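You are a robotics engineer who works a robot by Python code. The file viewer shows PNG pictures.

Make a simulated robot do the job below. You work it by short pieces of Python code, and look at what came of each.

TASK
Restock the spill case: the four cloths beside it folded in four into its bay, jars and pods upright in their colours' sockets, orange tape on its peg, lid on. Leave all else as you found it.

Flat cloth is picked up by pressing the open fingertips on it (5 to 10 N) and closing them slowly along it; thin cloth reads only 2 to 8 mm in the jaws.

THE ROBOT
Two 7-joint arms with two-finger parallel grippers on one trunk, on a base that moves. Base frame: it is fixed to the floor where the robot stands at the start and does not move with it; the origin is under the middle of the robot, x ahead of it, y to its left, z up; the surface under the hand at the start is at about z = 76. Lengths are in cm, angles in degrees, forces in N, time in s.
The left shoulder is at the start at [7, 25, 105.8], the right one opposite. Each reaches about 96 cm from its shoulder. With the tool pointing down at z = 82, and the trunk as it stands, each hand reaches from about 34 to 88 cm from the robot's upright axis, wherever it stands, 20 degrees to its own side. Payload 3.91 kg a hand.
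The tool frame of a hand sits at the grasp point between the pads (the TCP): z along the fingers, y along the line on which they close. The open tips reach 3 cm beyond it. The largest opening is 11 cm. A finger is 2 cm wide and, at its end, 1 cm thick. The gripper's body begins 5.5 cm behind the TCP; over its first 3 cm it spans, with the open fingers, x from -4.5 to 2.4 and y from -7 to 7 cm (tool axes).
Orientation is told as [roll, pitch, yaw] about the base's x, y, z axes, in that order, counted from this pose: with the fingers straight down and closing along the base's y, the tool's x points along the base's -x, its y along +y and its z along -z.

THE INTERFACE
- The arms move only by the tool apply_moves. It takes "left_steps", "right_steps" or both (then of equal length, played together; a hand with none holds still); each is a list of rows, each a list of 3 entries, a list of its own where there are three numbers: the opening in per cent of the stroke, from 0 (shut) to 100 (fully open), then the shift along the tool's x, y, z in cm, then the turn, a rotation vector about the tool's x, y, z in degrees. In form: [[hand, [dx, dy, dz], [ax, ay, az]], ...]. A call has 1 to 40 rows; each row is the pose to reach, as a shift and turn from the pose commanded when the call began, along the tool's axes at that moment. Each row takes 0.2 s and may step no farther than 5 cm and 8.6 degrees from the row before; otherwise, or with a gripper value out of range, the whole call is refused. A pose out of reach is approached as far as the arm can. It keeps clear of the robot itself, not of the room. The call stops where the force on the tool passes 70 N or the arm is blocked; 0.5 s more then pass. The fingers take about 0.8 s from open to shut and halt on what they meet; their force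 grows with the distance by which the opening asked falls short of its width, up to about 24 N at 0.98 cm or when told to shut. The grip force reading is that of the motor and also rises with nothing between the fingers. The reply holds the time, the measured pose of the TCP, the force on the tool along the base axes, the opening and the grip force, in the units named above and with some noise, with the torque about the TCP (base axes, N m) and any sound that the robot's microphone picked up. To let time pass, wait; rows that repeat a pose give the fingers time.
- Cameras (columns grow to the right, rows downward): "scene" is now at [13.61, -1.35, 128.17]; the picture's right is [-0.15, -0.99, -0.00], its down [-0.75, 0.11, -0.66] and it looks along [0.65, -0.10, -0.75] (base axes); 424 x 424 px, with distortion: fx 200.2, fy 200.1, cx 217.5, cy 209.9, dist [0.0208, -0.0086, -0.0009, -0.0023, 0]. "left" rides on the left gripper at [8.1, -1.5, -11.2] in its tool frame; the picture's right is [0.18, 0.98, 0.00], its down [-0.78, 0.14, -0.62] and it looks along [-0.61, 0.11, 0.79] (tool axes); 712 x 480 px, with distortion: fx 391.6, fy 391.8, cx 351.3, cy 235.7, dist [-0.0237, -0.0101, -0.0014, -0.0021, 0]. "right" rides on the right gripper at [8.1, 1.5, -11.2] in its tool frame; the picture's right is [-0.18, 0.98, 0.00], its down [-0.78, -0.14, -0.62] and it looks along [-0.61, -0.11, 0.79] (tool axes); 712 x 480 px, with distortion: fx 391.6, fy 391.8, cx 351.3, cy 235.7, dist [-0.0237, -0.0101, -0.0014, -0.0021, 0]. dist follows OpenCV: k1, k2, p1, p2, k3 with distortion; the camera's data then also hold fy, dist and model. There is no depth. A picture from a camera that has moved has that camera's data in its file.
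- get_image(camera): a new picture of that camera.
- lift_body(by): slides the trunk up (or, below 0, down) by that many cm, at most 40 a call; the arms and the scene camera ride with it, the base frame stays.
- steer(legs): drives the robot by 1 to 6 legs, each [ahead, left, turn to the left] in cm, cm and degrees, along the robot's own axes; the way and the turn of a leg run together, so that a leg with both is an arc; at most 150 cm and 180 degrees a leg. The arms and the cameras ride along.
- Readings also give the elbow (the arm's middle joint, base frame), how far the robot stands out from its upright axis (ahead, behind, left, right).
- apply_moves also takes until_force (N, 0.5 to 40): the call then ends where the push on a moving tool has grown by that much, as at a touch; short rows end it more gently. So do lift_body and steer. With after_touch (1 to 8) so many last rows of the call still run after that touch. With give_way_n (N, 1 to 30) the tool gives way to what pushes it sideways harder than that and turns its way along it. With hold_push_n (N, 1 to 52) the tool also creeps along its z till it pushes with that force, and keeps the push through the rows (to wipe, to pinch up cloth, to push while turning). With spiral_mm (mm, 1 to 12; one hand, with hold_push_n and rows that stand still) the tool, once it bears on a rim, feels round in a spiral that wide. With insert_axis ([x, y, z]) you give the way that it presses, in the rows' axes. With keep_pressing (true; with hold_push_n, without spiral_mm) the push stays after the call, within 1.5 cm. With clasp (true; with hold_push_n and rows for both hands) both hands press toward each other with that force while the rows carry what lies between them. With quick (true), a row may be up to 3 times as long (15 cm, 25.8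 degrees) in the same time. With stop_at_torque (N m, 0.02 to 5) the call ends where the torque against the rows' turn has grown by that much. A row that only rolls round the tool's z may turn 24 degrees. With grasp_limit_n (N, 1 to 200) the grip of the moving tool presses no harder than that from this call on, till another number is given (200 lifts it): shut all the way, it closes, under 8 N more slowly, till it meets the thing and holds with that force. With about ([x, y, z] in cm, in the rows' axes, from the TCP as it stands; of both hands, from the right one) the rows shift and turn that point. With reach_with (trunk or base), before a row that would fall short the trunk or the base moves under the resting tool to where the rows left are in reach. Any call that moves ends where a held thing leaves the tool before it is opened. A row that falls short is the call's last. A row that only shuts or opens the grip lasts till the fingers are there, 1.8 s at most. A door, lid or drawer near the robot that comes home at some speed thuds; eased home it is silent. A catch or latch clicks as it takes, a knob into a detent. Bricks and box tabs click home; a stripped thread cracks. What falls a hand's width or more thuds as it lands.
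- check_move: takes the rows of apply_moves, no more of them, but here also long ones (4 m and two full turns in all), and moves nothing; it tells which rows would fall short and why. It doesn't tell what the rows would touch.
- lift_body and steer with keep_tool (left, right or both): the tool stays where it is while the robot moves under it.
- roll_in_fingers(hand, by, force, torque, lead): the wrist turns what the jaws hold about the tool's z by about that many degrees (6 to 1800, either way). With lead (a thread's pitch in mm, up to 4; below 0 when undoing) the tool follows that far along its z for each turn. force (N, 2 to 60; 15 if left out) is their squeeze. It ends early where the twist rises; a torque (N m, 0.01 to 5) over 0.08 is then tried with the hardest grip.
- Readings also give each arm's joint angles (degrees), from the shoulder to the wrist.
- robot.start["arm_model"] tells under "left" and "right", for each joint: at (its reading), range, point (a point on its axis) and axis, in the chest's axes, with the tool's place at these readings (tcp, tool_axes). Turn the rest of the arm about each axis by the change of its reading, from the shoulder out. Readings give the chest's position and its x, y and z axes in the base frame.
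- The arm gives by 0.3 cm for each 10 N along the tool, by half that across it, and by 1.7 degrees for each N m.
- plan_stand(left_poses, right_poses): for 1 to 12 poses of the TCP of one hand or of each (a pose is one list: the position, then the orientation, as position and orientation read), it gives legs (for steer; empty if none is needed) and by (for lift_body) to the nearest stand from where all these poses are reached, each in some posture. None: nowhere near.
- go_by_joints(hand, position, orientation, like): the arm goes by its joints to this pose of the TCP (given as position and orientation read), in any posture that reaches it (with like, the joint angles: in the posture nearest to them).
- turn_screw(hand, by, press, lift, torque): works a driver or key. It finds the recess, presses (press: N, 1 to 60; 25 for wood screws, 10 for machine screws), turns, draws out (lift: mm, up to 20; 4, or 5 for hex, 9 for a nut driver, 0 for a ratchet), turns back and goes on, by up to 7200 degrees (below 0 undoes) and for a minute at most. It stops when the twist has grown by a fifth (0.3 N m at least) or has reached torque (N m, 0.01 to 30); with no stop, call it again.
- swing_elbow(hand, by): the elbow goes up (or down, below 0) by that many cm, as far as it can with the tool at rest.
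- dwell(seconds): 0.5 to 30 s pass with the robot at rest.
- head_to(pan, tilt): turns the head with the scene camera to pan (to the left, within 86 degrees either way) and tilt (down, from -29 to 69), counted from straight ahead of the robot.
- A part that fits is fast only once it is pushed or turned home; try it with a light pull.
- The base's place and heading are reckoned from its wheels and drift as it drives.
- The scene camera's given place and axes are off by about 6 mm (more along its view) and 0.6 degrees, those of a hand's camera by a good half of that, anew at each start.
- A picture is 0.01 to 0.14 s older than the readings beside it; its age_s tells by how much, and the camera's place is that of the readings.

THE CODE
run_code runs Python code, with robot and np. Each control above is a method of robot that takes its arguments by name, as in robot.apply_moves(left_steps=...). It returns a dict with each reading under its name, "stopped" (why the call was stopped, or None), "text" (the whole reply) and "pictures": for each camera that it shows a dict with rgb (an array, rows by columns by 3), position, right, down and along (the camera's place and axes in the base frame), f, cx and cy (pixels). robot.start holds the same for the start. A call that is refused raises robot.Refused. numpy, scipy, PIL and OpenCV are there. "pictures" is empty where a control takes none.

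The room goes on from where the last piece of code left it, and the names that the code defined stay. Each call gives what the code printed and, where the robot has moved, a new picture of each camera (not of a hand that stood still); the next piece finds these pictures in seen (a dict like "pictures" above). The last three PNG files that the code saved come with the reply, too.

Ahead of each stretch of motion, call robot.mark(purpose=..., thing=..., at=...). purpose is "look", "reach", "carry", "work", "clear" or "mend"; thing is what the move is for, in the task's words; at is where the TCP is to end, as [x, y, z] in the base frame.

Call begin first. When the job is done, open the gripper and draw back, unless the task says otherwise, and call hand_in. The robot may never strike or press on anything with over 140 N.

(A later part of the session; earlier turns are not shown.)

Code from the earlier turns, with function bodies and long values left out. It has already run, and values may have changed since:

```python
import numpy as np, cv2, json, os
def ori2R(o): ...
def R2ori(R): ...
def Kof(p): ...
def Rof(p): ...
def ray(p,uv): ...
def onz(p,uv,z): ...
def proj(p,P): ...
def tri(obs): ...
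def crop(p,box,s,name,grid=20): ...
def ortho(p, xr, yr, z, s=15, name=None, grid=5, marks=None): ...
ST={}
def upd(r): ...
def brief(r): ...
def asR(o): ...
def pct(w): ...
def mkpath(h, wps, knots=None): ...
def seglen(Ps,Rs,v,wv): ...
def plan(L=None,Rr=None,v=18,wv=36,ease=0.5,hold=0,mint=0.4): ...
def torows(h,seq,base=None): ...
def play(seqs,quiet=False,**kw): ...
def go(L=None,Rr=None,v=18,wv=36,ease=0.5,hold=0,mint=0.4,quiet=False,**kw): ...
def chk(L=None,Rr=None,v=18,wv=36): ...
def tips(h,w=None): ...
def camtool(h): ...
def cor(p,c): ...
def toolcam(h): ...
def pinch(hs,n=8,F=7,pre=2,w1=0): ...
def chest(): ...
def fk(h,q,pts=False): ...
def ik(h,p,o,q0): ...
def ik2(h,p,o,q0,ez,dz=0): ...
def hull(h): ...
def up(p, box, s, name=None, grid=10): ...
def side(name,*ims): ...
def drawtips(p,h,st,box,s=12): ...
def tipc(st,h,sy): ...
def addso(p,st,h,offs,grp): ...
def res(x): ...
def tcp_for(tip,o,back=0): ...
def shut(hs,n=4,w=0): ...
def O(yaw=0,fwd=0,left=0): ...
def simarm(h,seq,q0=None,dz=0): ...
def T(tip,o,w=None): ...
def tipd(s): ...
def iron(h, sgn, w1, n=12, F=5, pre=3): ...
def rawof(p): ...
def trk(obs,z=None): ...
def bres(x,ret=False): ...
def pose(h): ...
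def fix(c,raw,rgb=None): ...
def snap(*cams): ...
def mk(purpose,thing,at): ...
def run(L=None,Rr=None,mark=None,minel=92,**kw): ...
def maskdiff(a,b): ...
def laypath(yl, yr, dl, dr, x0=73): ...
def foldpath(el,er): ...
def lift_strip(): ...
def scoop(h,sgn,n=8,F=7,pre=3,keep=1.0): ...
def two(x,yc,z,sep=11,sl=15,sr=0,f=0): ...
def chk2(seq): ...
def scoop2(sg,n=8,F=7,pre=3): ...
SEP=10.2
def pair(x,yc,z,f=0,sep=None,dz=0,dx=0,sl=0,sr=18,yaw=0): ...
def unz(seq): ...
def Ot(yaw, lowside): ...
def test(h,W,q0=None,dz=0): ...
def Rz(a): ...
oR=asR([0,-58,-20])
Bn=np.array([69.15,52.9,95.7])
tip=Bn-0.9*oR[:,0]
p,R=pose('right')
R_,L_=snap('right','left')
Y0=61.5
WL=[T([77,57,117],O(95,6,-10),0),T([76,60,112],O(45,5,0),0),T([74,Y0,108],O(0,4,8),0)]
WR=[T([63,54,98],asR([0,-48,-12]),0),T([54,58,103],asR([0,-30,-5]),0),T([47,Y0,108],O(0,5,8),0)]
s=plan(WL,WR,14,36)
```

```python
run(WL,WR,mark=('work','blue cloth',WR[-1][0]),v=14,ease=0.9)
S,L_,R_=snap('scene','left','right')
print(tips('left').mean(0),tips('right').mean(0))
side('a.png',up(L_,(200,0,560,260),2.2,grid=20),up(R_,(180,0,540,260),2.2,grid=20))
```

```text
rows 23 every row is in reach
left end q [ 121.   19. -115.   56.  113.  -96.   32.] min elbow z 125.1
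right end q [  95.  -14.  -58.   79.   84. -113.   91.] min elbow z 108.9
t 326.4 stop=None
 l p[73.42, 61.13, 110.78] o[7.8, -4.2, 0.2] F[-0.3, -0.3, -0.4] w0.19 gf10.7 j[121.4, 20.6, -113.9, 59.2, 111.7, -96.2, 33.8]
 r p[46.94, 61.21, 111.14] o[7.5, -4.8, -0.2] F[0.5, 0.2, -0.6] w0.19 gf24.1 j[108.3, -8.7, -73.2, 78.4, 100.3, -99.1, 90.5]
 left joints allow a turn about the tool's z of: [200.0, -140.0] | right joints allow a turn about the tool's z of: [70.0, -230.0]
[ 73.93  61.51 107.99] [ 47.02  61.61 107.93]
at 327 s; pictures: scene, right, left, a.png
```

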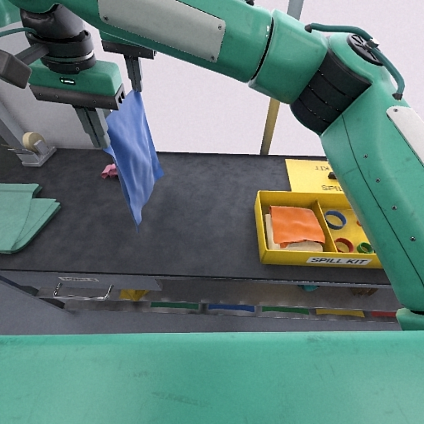

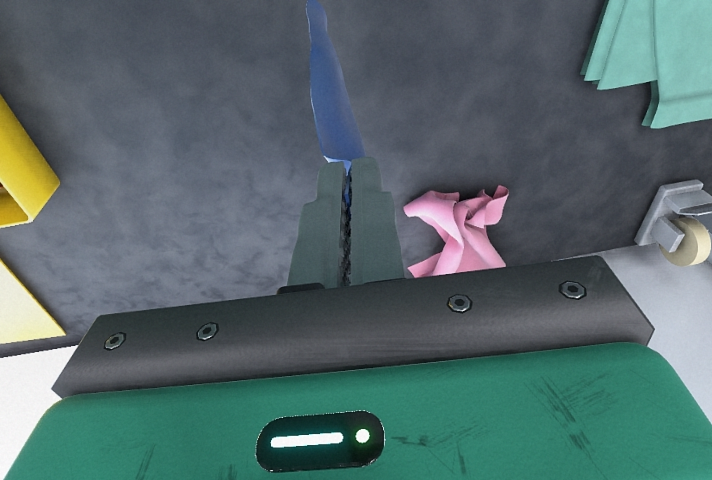

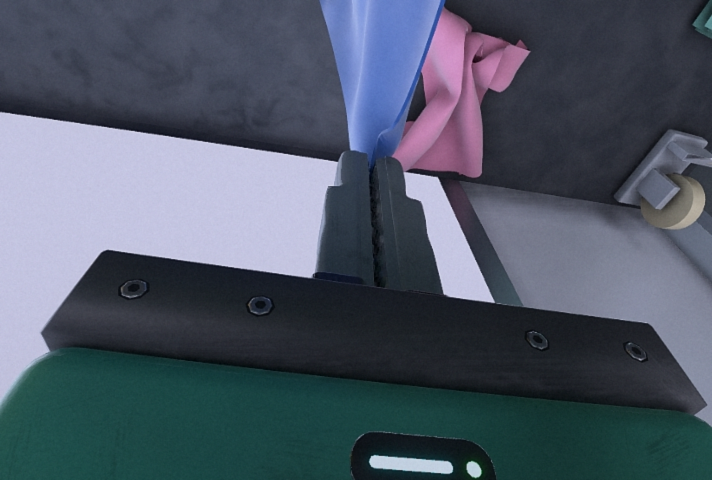

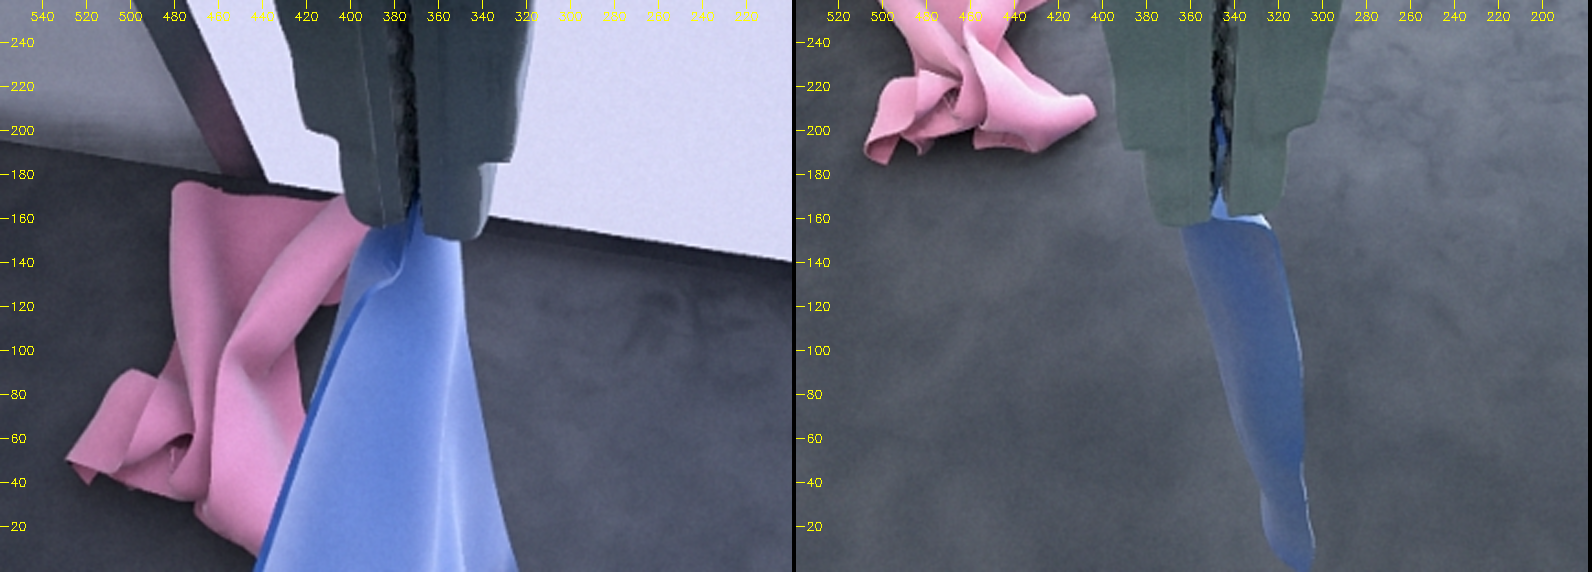

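```python
def laypathY(xl,xr,dl,dr,y0):
    base=[(-2.5,103.6,16,(0,1)),(-15.5,90.3,18,(-.7,.7)),(-26.5,81.6,14,(-.9,.4)),(-30.3,79.6,10,(-1,.1))]
    L=[T([xl,y0+y-dl*u[0],z-dl*u[1]],O(0,2,f),0) for y,z,f,u in base]
    R=[T([xr,y0+y-dr*u[0],z-dr*u[1]],O(0,0,f),0) for y,z,f,u in base]
    return L,R
WL,WR=laypathY(74.2,46.75,1.3,1.9,62)
s=plan(WL,WR,14,36);print(tipd(s).round(1))
run(WL,WR,mark=('work','blue cloth',WR[-1][0]),v=14,ease=0.6)
S,L_,R_=snap('scene','left','right')
print(tips('left').mean(0),tips('right').mean(0))
side('a.png',ortho(S,(38,84),(24,72),76.2,14,'c.png',5),ortho(L_,(38,84),(24,72),76.2,14),ortho(R_,(38,84),(24,72),76.2,14))
```

```text
[27.  27.1 27.4 27.5 27.5 27.5 27.5 27.5 27.5 27.5 27.5 27.5 27.5 27.5 27.5 27.5 27.5 27.5]
rows 15 every row is in reach
left end q [  92.  -17. -117.   27.  108.  -85.   43.] min elbow z 106.8
right end q [ 80.  36. -87. 119.  83. -81.  82.] min elbow z 100.4
t 332.3 stop=None
 l p[73.95, 32.42, 82.08] o[10.5, -2.1, -0.1] F[-1.4, -0.1, -0.1] w0.19 gf10.2 j[93.2, -15.5, -117.1, 30.9, 106.7, -84.4, 44.9]
 r p[47.09, 33.01, 82.49] o[10.5, 0.1, 0.1] F[1.9, 0.2, -0.3] w0.19 gf24.1 j[80.2, 36.2, -86.8, 119.1, 83.1, -81.2, 82.1]
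 left joints allow a turn about the tool's z of: [210.0, -130.0] | right joints allow a turn about the tool's z of: [90.0, -250.0]
[74.35 32.94 79.31] [46.91 33.56 79.3 ]
at 332 s; pictures: scene, right, left, c.png
```

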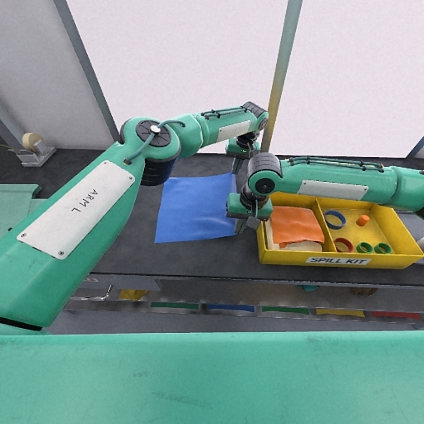

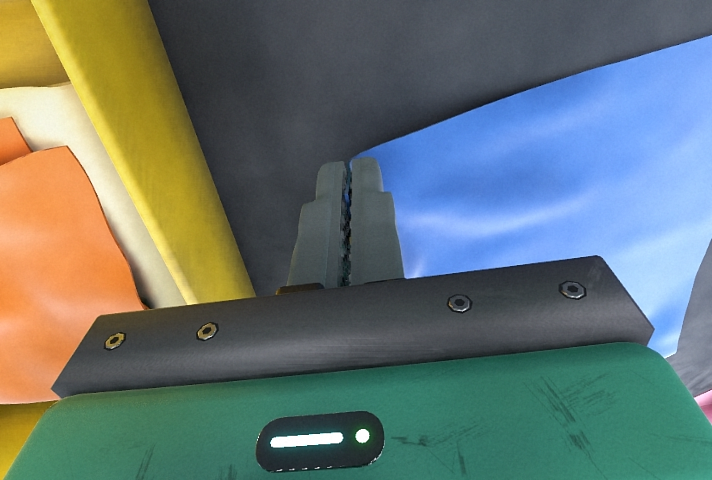

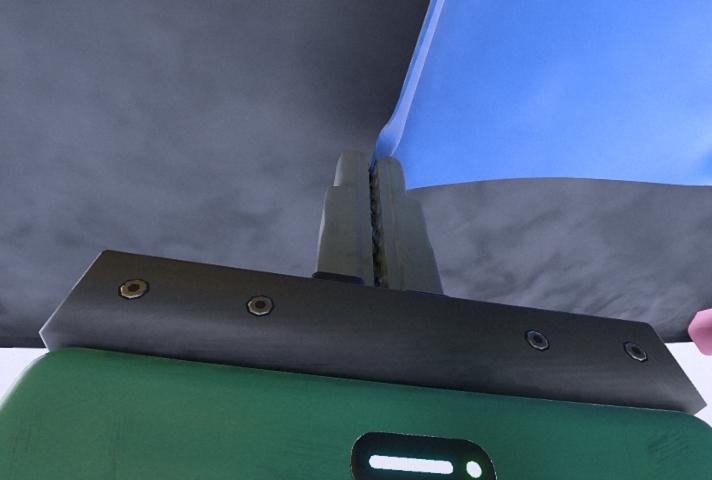

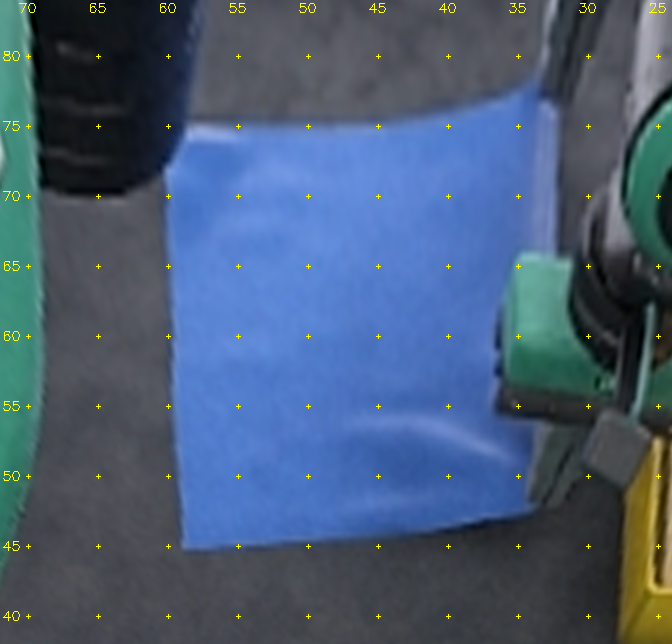

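```python
print(onz(S,(155,242.5),76.2),onz(R_,(675,356),76.2))
side('a.png',up(R_,(620,220,712,420),4,grid=20),crop(S,(145,165,195,250),9,None,10))
def foldpathY(el,er):
    out=[]
    for h,e in(('left',el),('right',er)):
        s=tips(h).mean(0);e=np.array(e,float);W=[]
        for u,z,f in((.2,84,8),(.5,86.3,0),(.83,82.5,-12),(1,77.4,-20)):
            q=s[:2]+(e-s[:2])*u;W.append(T([q[0],q[1],z],O(0,0,f),0))
        out.append(W)
    return out
WL,WR=foldpathY((73.2,58.6),(46.0,56.7))
s=plan(WL,WR,12,36);print(tipd(s).round(1));r=chk(WL,WR,12)
```

```text
[44.78 58.57 76.2 ] [76.41 62.46 76.2 ]
[27.4 27.4 27.4 27.4 27.4 27.4 27.4 27.3 27.3 27.3 27.3 27.3 27.3 27.3 27.3 27.3 27.3]
rows 17 every row is in reach
at 332 s; pictures: scene, a.png
```

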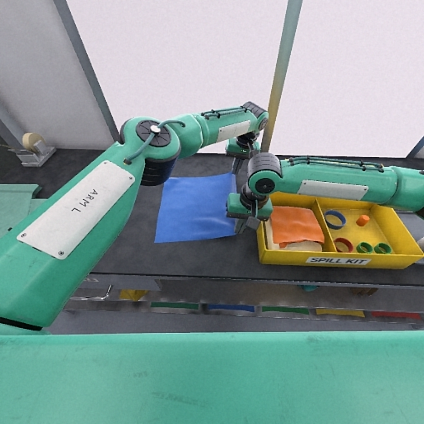

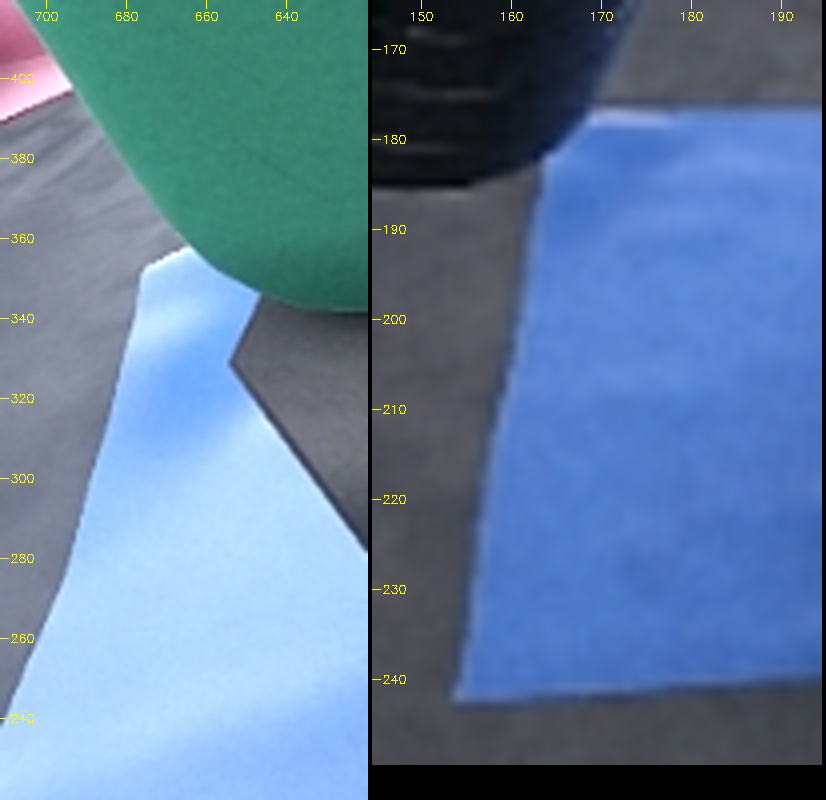

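```python
run(WL,WR,mark=('work','blue cloth',WR[-1][0]),v=12,ease=0.6)
S,L_,R_=snap('scene','left','right')
print(tips('left').mean(0),tips('right').mean(0))
side('a.png',ortho(L_,(64,82),(48,68),76.3,35,'c.png',2),ortho(R_,(38,56),(48,68),76.3,35,'b.png',2))
```

```text
rows 12 every row is in reach
left end q [  92.   32. -106.   67.  116.  -66.   28.] min elbow z 106.6
right end q [  87.  -15.  -99.   76.   89. -101.   92.] min elbow z 100.6
t 336.9 stop=None
 l p[72.78, 59.87, 80.04] o[-20.2, 0.1, 0.3] F[-0.8, -0.2, -0.1] w0.19 gf10.4 j[92.8, 32.7, -108.2, 69.1, 116.4, -64.3, 29.1]
 r p[46.14, 57.98, 80.33] o[-20.3, -0.4, -0.1] F[1.0, -0.1, -0.4] w0.19 gf23.6 j[86.9, -15.4, -98.8, 76.7, 89.0, -101.8, 92.3]
 left joints allow a turn about the tool's z of: [200.0, -160.0] | right joints allow a turn about the tool's z of: [80.0, -260.0]
[73.07 58.81 77.4 ] [45.98 56.94 77.27]
at 337 s; pictures: scene, right, left, c.png, b.png, a.png
```

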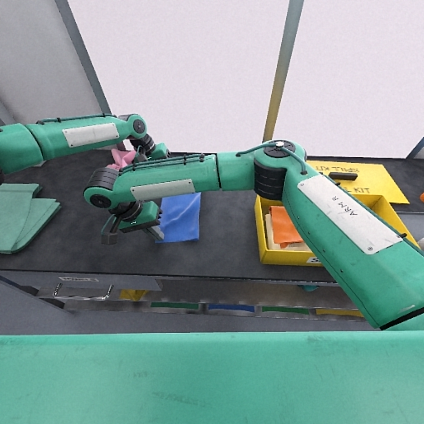

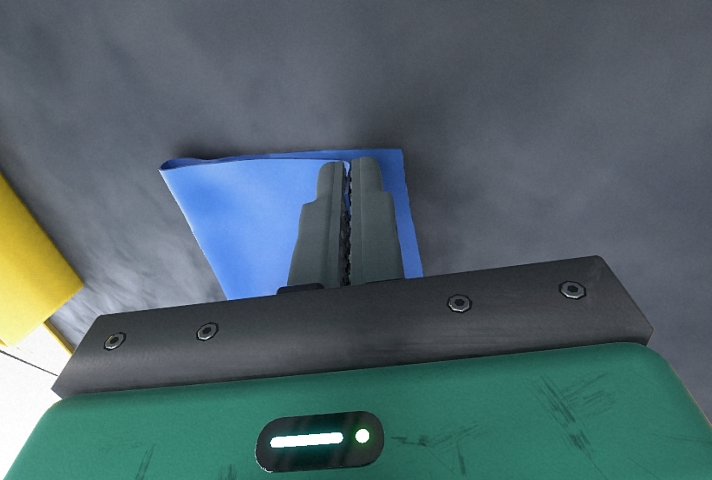

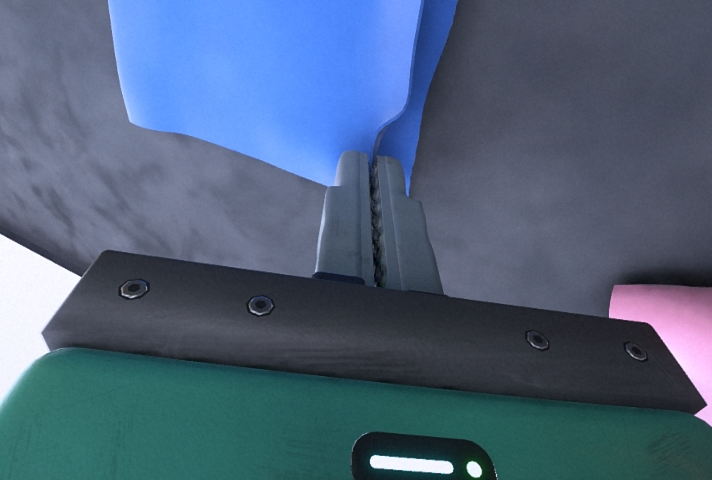

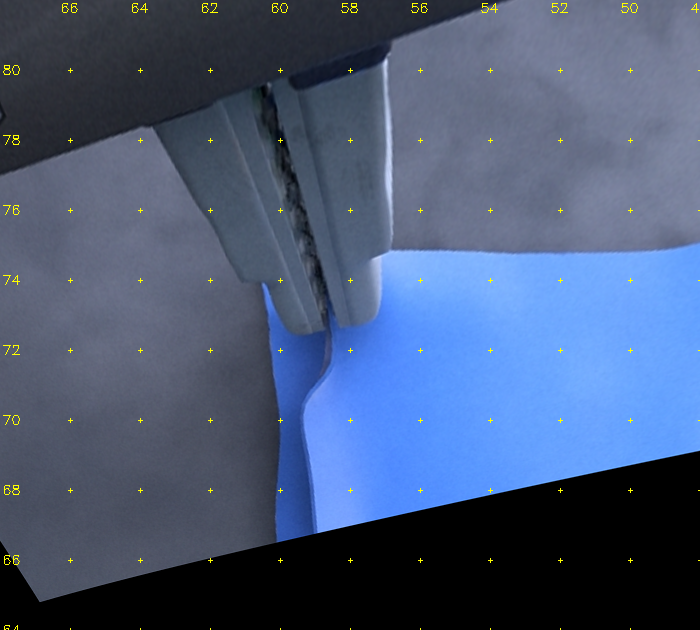

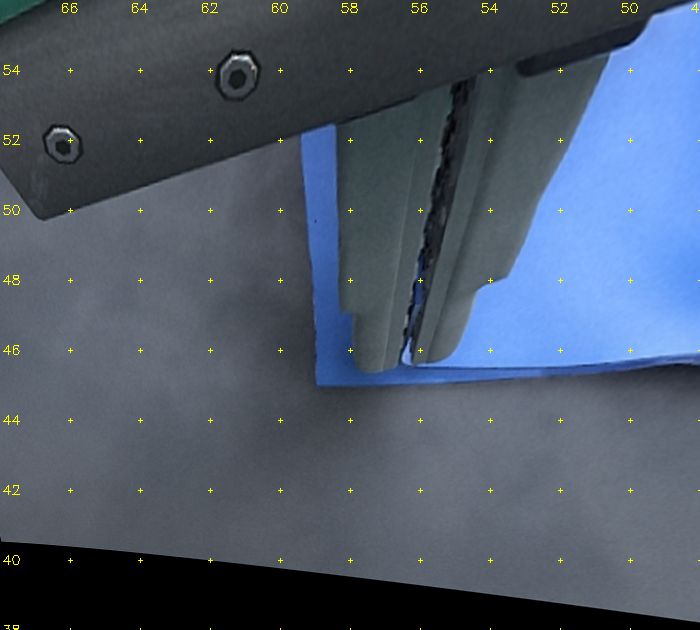

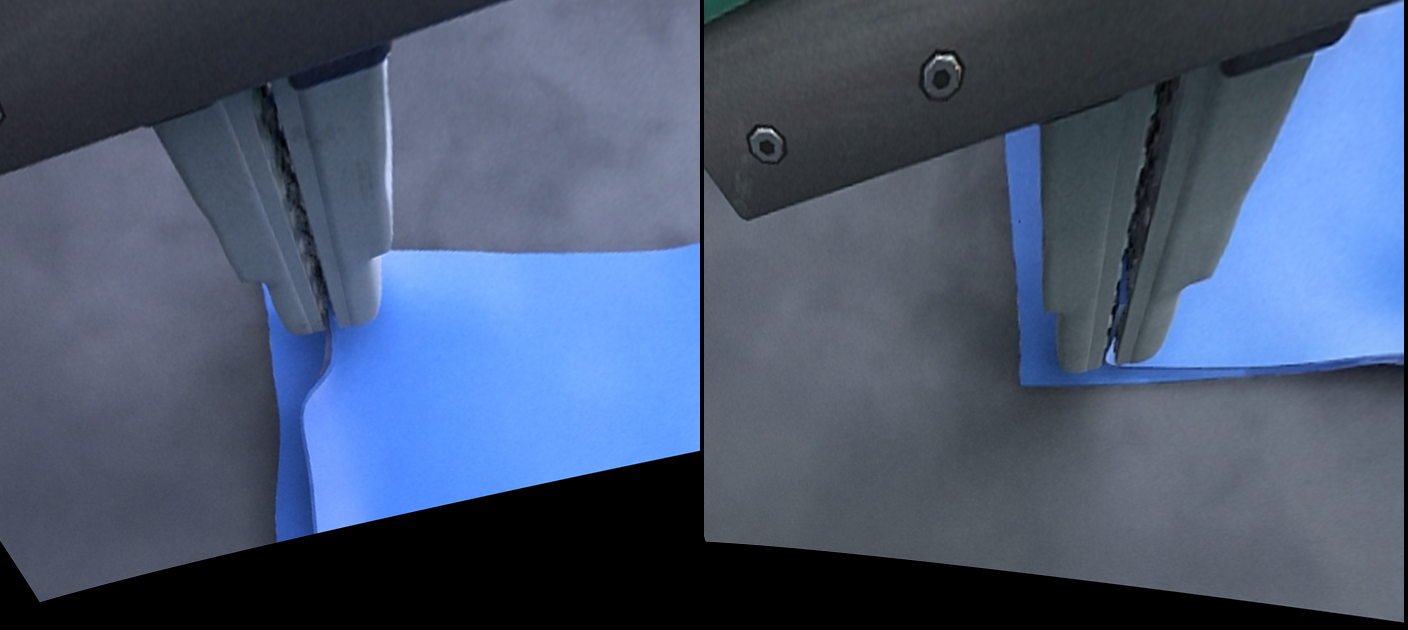

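```python
tl=tips('left').mean(0);tr=tips('right').mean(0)
o=O(0,0,-20);yt=o[:,1]
WL=[T(tl+[0,1.0,0.1],o,2.4),T(tl+[0,1.8,5],O(0,0,-14),2.6),T([64,62,86],O(-40,2,-4),4),T([46.3,57.2,81.5],O(-90,2,0),4.6)]
WR=[T(tr+[0,1.0,0.1],o,2.4),T(tr+[0,1.8,5],O(0,0,-14),2.6),T([46,47,86],O(50,2,8),4),T([46.3,46.9,81.5],O(90,2,18),4.6)]
s=plan(WL,WR,14,36);print(tipd(s).round(1))
for h in s:
    o_=simarm(h,s[h]);print(h,[x[0].round() for x in o_[::6]],o_[-1][1],max(x[2] for x in o_))
r=chk(WL,WR,14)
```

```text
[27.1 27.2 27.1 27.1 26.7 26.1 25.6 25.2 24.8 24.5 23.8 22.7 21.1 19.3 17.3 15.2 13.1 11.4 10.5 10.3]
left [array([  93.,   32., -108.,   67.,  117.,  -65.,   28.]), array([ 102.,   34., -110.,   75.,  111.,  -74.,   19.]), array([ 107.,   42., -112.,   98.,  102.,  -75.,    2.]), array([ 107.,   43., -114.,  124.,   92.,  -73.,  -10.])] [ 36.75  91.58 114.17] 4.263256414560601e-14
right [array([  86.,  -16.,  -99.,   75.,   89., -101.,   91.]), array([ 91.,  -2., -90.,  95.,  88., -95.,  74.]), array([ 87.,  17., -85., 111.,  86., -84.,  35.]), array([ 82.,  21., -87., 113.,  81., -75.,   3.])] [ 44.55   3.07 101.11] 5.411332257568737e-14
rows 20 every row is in reach
at 337 s; pictures: scene
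```

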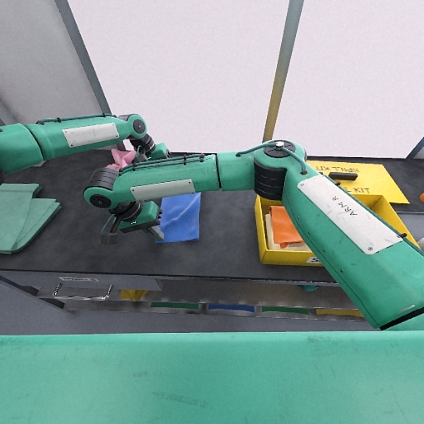

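```python
mk('clear','blue cloth',WR[0][0])
go(WL[:1],WR[:1],v=2,ease=0.2,quiet=True)
run(WL[1:],WR[1:],mark=('reach','blue cloth',WR[-1][0]),v=14,ease=0.6)
S,L_,R_=snap('scene','left','right')
print(tips('left').mean(0),tips('right').mean(0))
ortho(S,(38,82),(40,66),76.3,18,'c.png',5)
side('a.png',ortho(L_,(40,60),(42,64),76.4,32,'b.png',2),ortho(R_,(40,60),(42,64),76.4,32,'d.png',2))
```

```text
rows 19 every row is in reach
left end q [ 107.   43. -114.  125.   91.  -73.  -11.] min elbow z 107.4
right end q [ 82.  21. -87. 113.  80. -75.   1.] min elbow z 101.0
t 342.6 stop=None
 l p[45.84, 57.3, 84.15] o[2.3, 0.2, -90.4] F[0.3, -1.0, -0.9] w4.61 gf0.1 j[107.1, 43.6, -114.7, 126.1, 90.2, -72.4, -9.9]
 r p[46.47, 45.96, 84.65] o[-2.1, -17.9, 91.0] F[-0.5, -0.6, 0.1] w4.70 gf0.2 j[82.1, 20.6, -86.8, 113.0, 80.7, -75.4, 1.3]
 left joints allow a turn about the tool's z of: [160.0, -180.0] | right joints allow a turn about the tool's z of: [180.0, -170.0]
[46.25 57.28 81.33] [46.39 46.89 81.56]
at 343 s; pictures: scene, right, left, b.png, d.png, a.png
```

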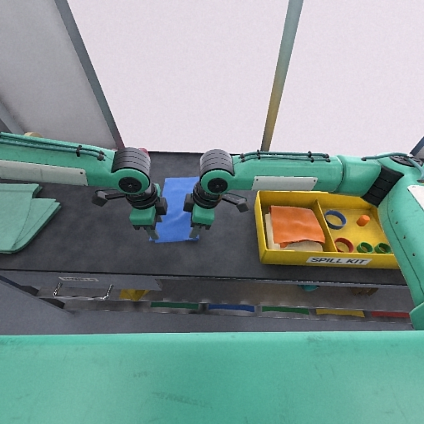

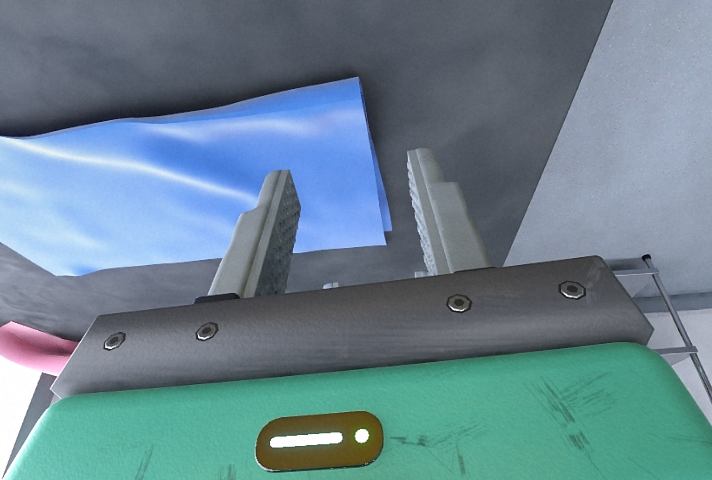

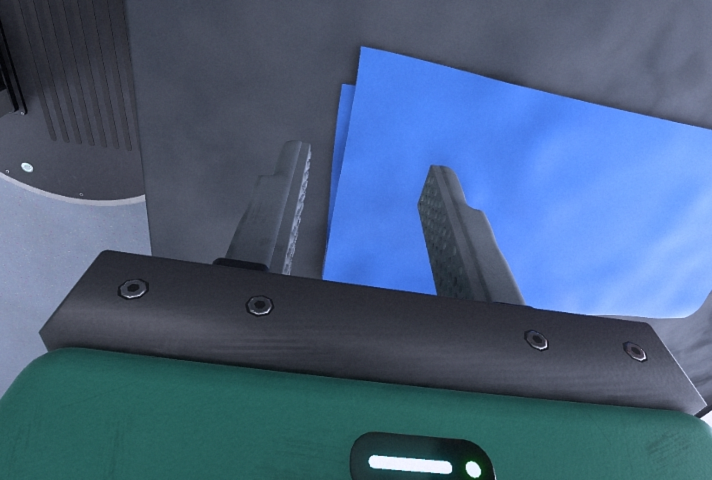

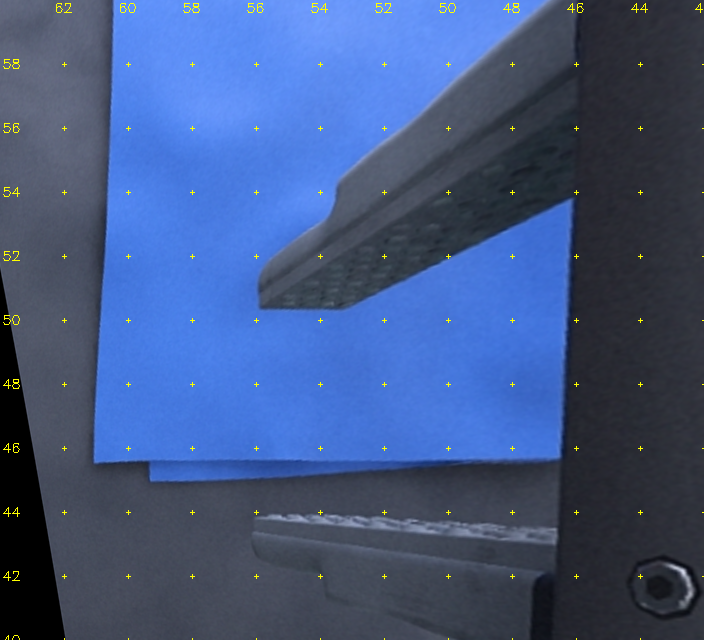

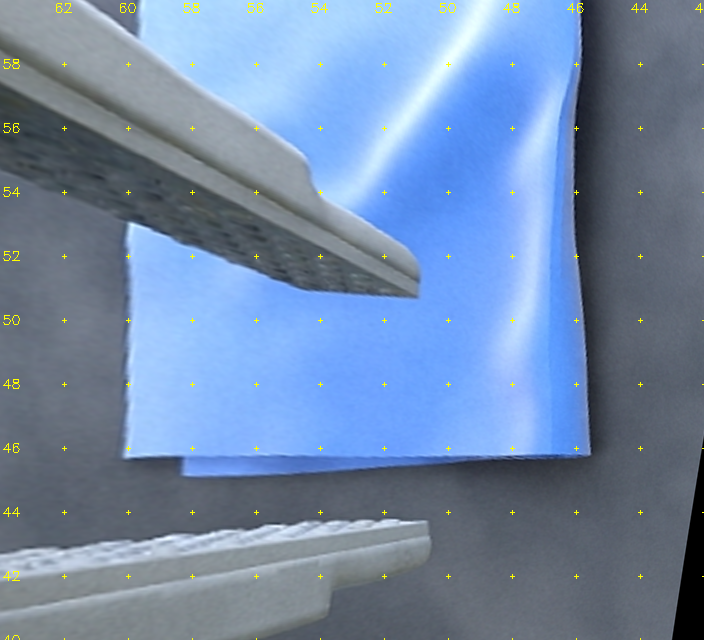

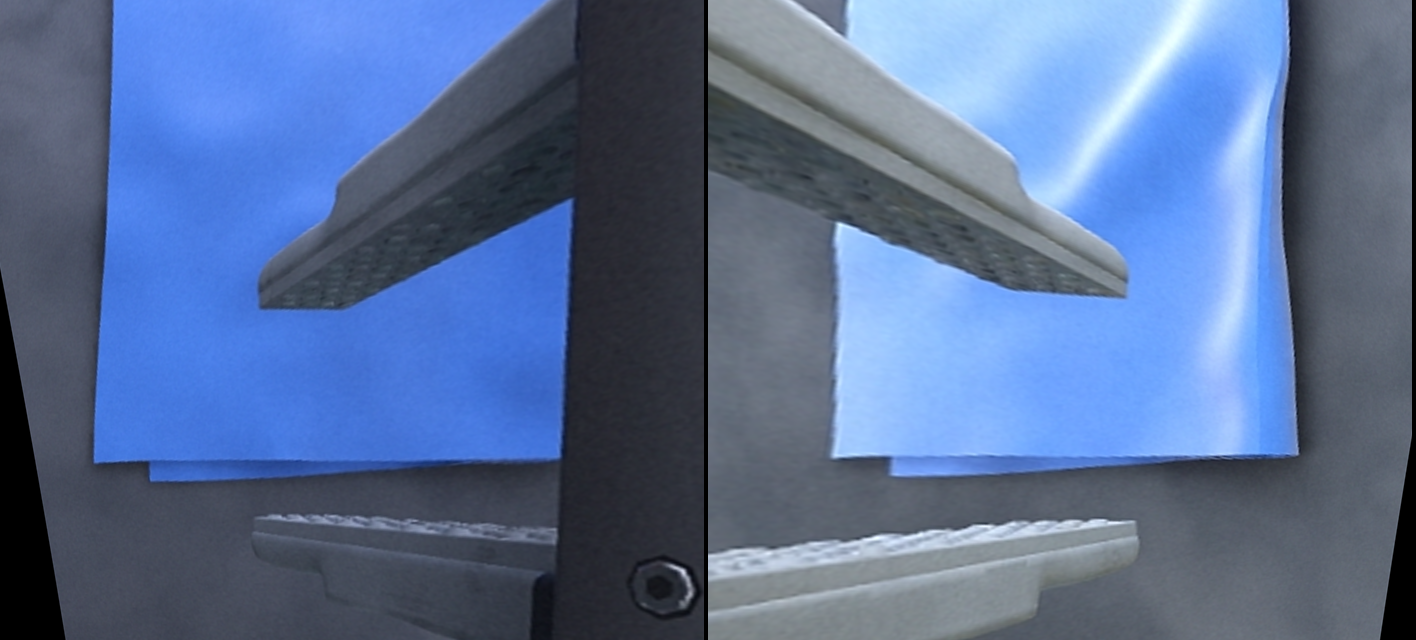

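```python
WL=[T([46.6,57.4,76.7],O(-90,2,0),4.6)];WR=[T([46.7,47.0,76.95],O(90,2,18),4.6)]
run(WL,WR,mark=('reach','blue cloth',WR[-1][0]),v=6,ease=0.5)
L0,R0_=snap('left','right')
r=scoop2({'left':1,'right':-1})
S,L_,R_=snap('scene','left','right')
side('a.png',up(L_,(240,40,520,260),2.8,grid=20),up(R_,(200,40,480,260),2.8,grid=20))
```

```text
rows 5 every row is in reach
left end q [ 102.   42. -117.  123.   85.  -69.  -10.] min elbow z 111.8
right end q [ 78.  21. -90. 111.  76. -72.   0.] min elbow z 98.3
t 344.5 stop=None
 l p[46.12, 57.39, 79.55] o[2.2, 0.1, -89.9] F[0.5, -0.9, -0.4] w4.61 gf0.0 j[101.9, 42.8, -116.9, 124.4, 84.2, -69.4, -8.5]
 r p[46.72, 45.98, 80.11] o[-2.2, -17.8, 90.4] F[-1.0, -0.7, 2.1] w4.70 gf0.1 j[78.7, 20.6, -90.2, 111.6, 75.9, -72.2, 1.1]
 left joints allow a turn about the tool's z of: [160.0, -180.0] | right joints allow a turn about the tool's z of: [190.0, -170.0]
t 347.8 stop=None
 l p[47.75, 57.39, 78.95] o[2.2, 0.2, -90.0] F[3.5, -2.1, 6.9] w0.80 gf16.8 j[100.9, 42.1, -116.5, 121.5, 84.2, -69.3, -10.6]
 r p[48.25, 46.29, 79.41] o[-2.8, -18.3, 90.6] F[2.7, 0.3, 6.5] w0.26 gf2.8 j[78.0, 20.2, -90.2, 109.0, 75.5, -71.2, -1.2]
 left joints allow a turn about the tool's z of: [160.0, -180.0] | right joints allow a turn about the tool's z of: [200.0, -170.0]
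at 348 s; pictures: scene, right, left, a.png
```

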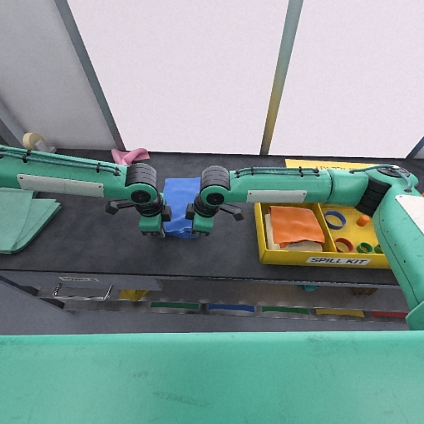

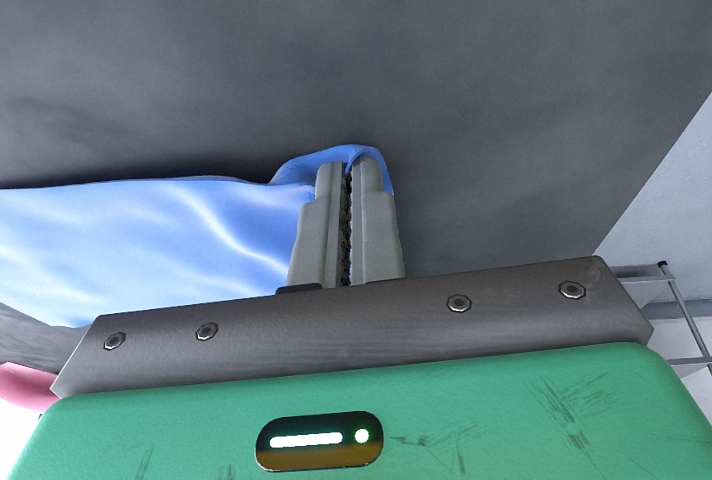

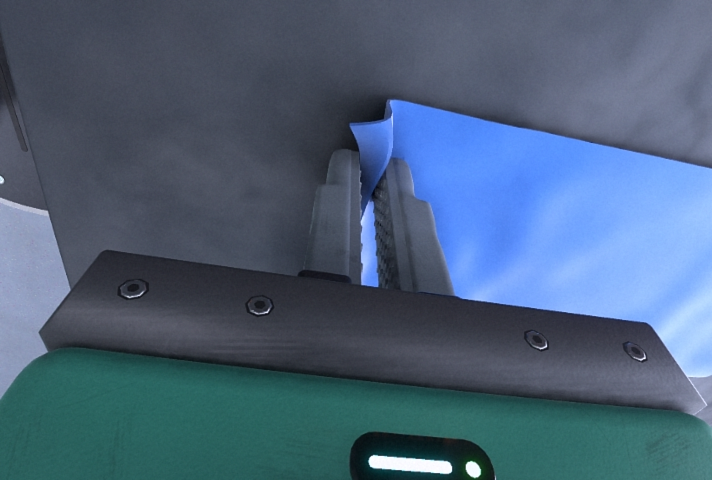

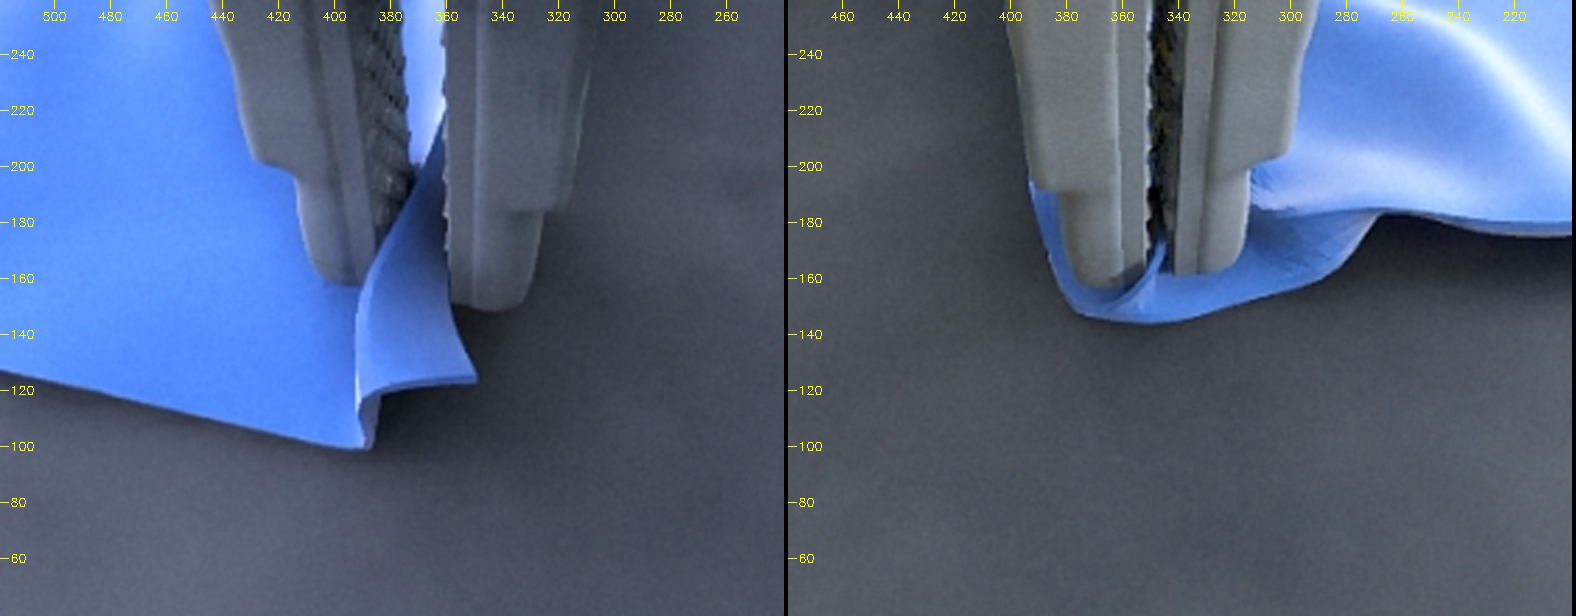

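```python
tl=tips('left').mean(0);tr=tips('right').mean(0);print(tl,tr)
WL=[T(tl+[0.1,0,2.2],O(-90,2,0),0)];WR=[T(tr+[0.1,0,2.2],O(90,2,18),0)]
mk('carry','blue cloth',WR[-1][0])
go(WL,WR,v=3,ease=0.5)
S,L_,R_=snap('scene','left','right')
side('a.png',up(L_,(240,40,520,260),2.8,grid=20),up(R_,(200,40,480,260),2.8,grid=20))
```

```text
[48.16 57.37 76.13] [48.21 47.24 76.32]
t 349.8 stop=None
 l p[47.68, 57.43, 80.86] o[1.8, 0.2, -90.0] F[0.5, -1.0, -0.5] w0.77 gf16.2 j[102.5, 42.7, -115.1, 122.1, 86.9, -71.0, -11.5]
 r p[48.24, 46.4, 81.31] o[-1.5, -17.8, 90.5] F[-0.6, -0.3, 0.1] w0.19 gf23.9 j[79.4, 19.8, -88.7, 108.8, 78.7, -73.2, -1.7]
 left joints allow a turn about the tool's z of: [160.0, -180.0] | right joints allow a turn about the tool's z of: [190.0, -170.0]
at 350 s; pictures: scene, right, left, a.png
```

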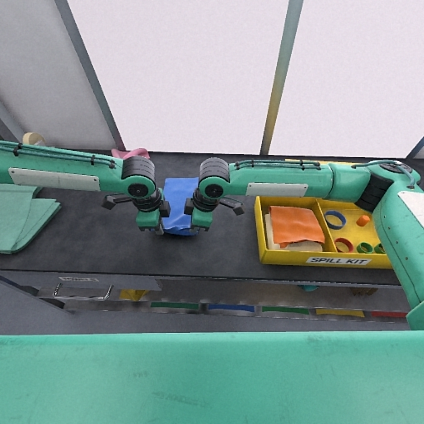

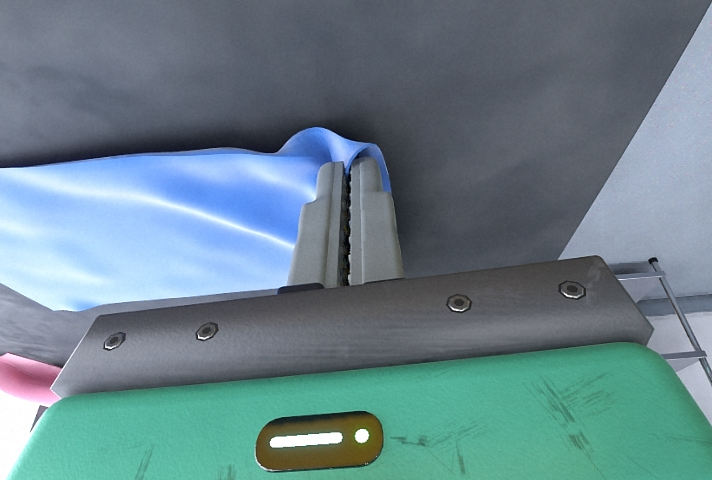

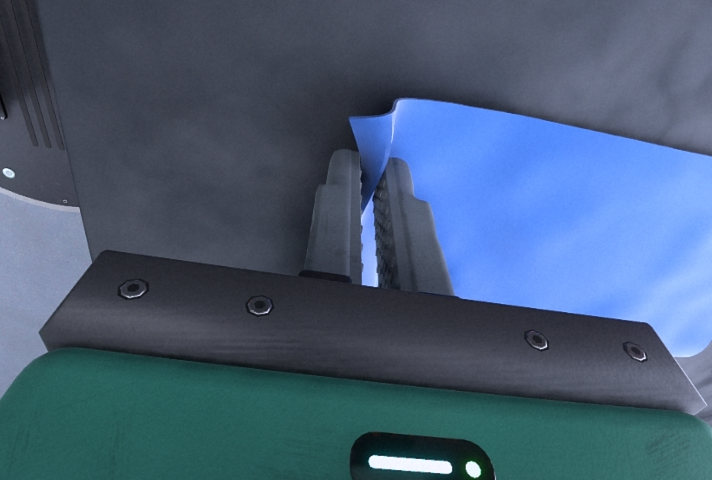

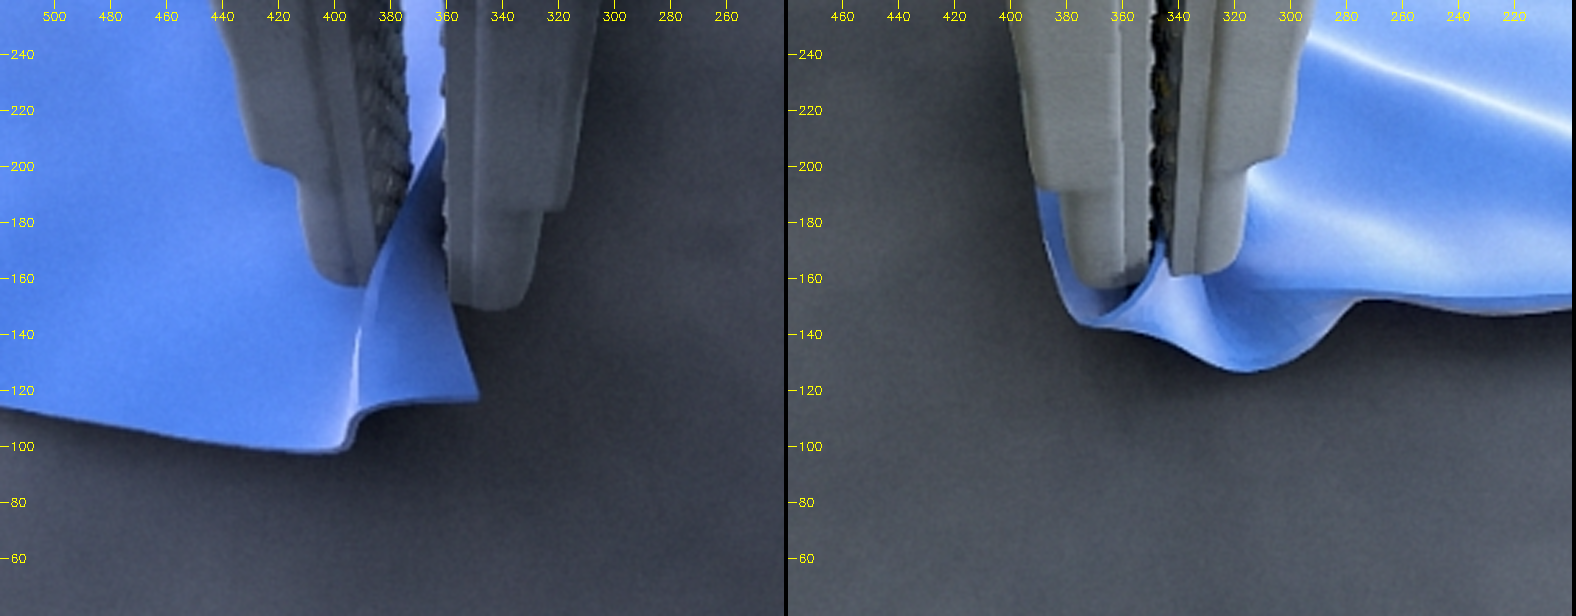

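```python
print(tips('left').mean(0),tips('right').mean(0),SEP)
seq=[pair(51,52.3,86,6),pair(56.5,51,98,14),pair(58,45,109,18),pair(51,30,113.5,15,yaw=-1.5),pair(44.5,19.5,112.5,13,yaw=-2.5),pair(42.6,17.3,108.8,12,yaw=-2.5)]
WL,WR=unz(seq)
WL=[(a,b,0) for a,b,c in WL];WR=[(a,b,0) for a,b,c in WR]
r=run(WL,WR,mark=('carry','blue cloth',WR[-1][0]),v=15,ease=1.0)
if r:
    upd(robot.dwell(seconds=1.0))
    S,L_,R_=snap('scene','left','right')
    print(tips('left').mean(0),tips('right').mean(0))
    side('a.png',crop(S,(240,120,400,280),4,None,20),up(L_,(150,0,560,280),1.6,grid=40))
```

```text
[48.07 57.41 78.04] [48.14 47.32 78.21] 10.2
rows 22 every row is in reach
left end q [129.  -6. -92.  88. 117. -87.   0.] min elbow z 112.2
right end q [101.  70. -60. 124. 116. -98. -28.] min elbow z 99.4
t 356.4 stop=None
 l p[41.97, 22.58, 111.68] o[11.9, -0.1, -92.5] F[0.3, -1.1, -0.7] w0.77 gf17.2 j[129.4, -4.6, -91.2, 89.3, 117.3, -86.4, 0.9]
 r p[41.89, 11.41, 111.81] o[-13.0, -17.5, 91.5] F[-0.7, 0.0, 0.1] w0.19 gf24.3 j[101.5, 69.5, -59.9, 124.2, 115.6, -98.6, -27.3]
 left joints allow a turn about the tool's z of: [180.0, -200.0] | right joints allow a turn about the tool's z of: [200.0, -150.0]
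[ 42.89  22.5  108.93] [ 42.36  12.27 108.78]
at 358 s; pictures: scene, right, left, a.png
```

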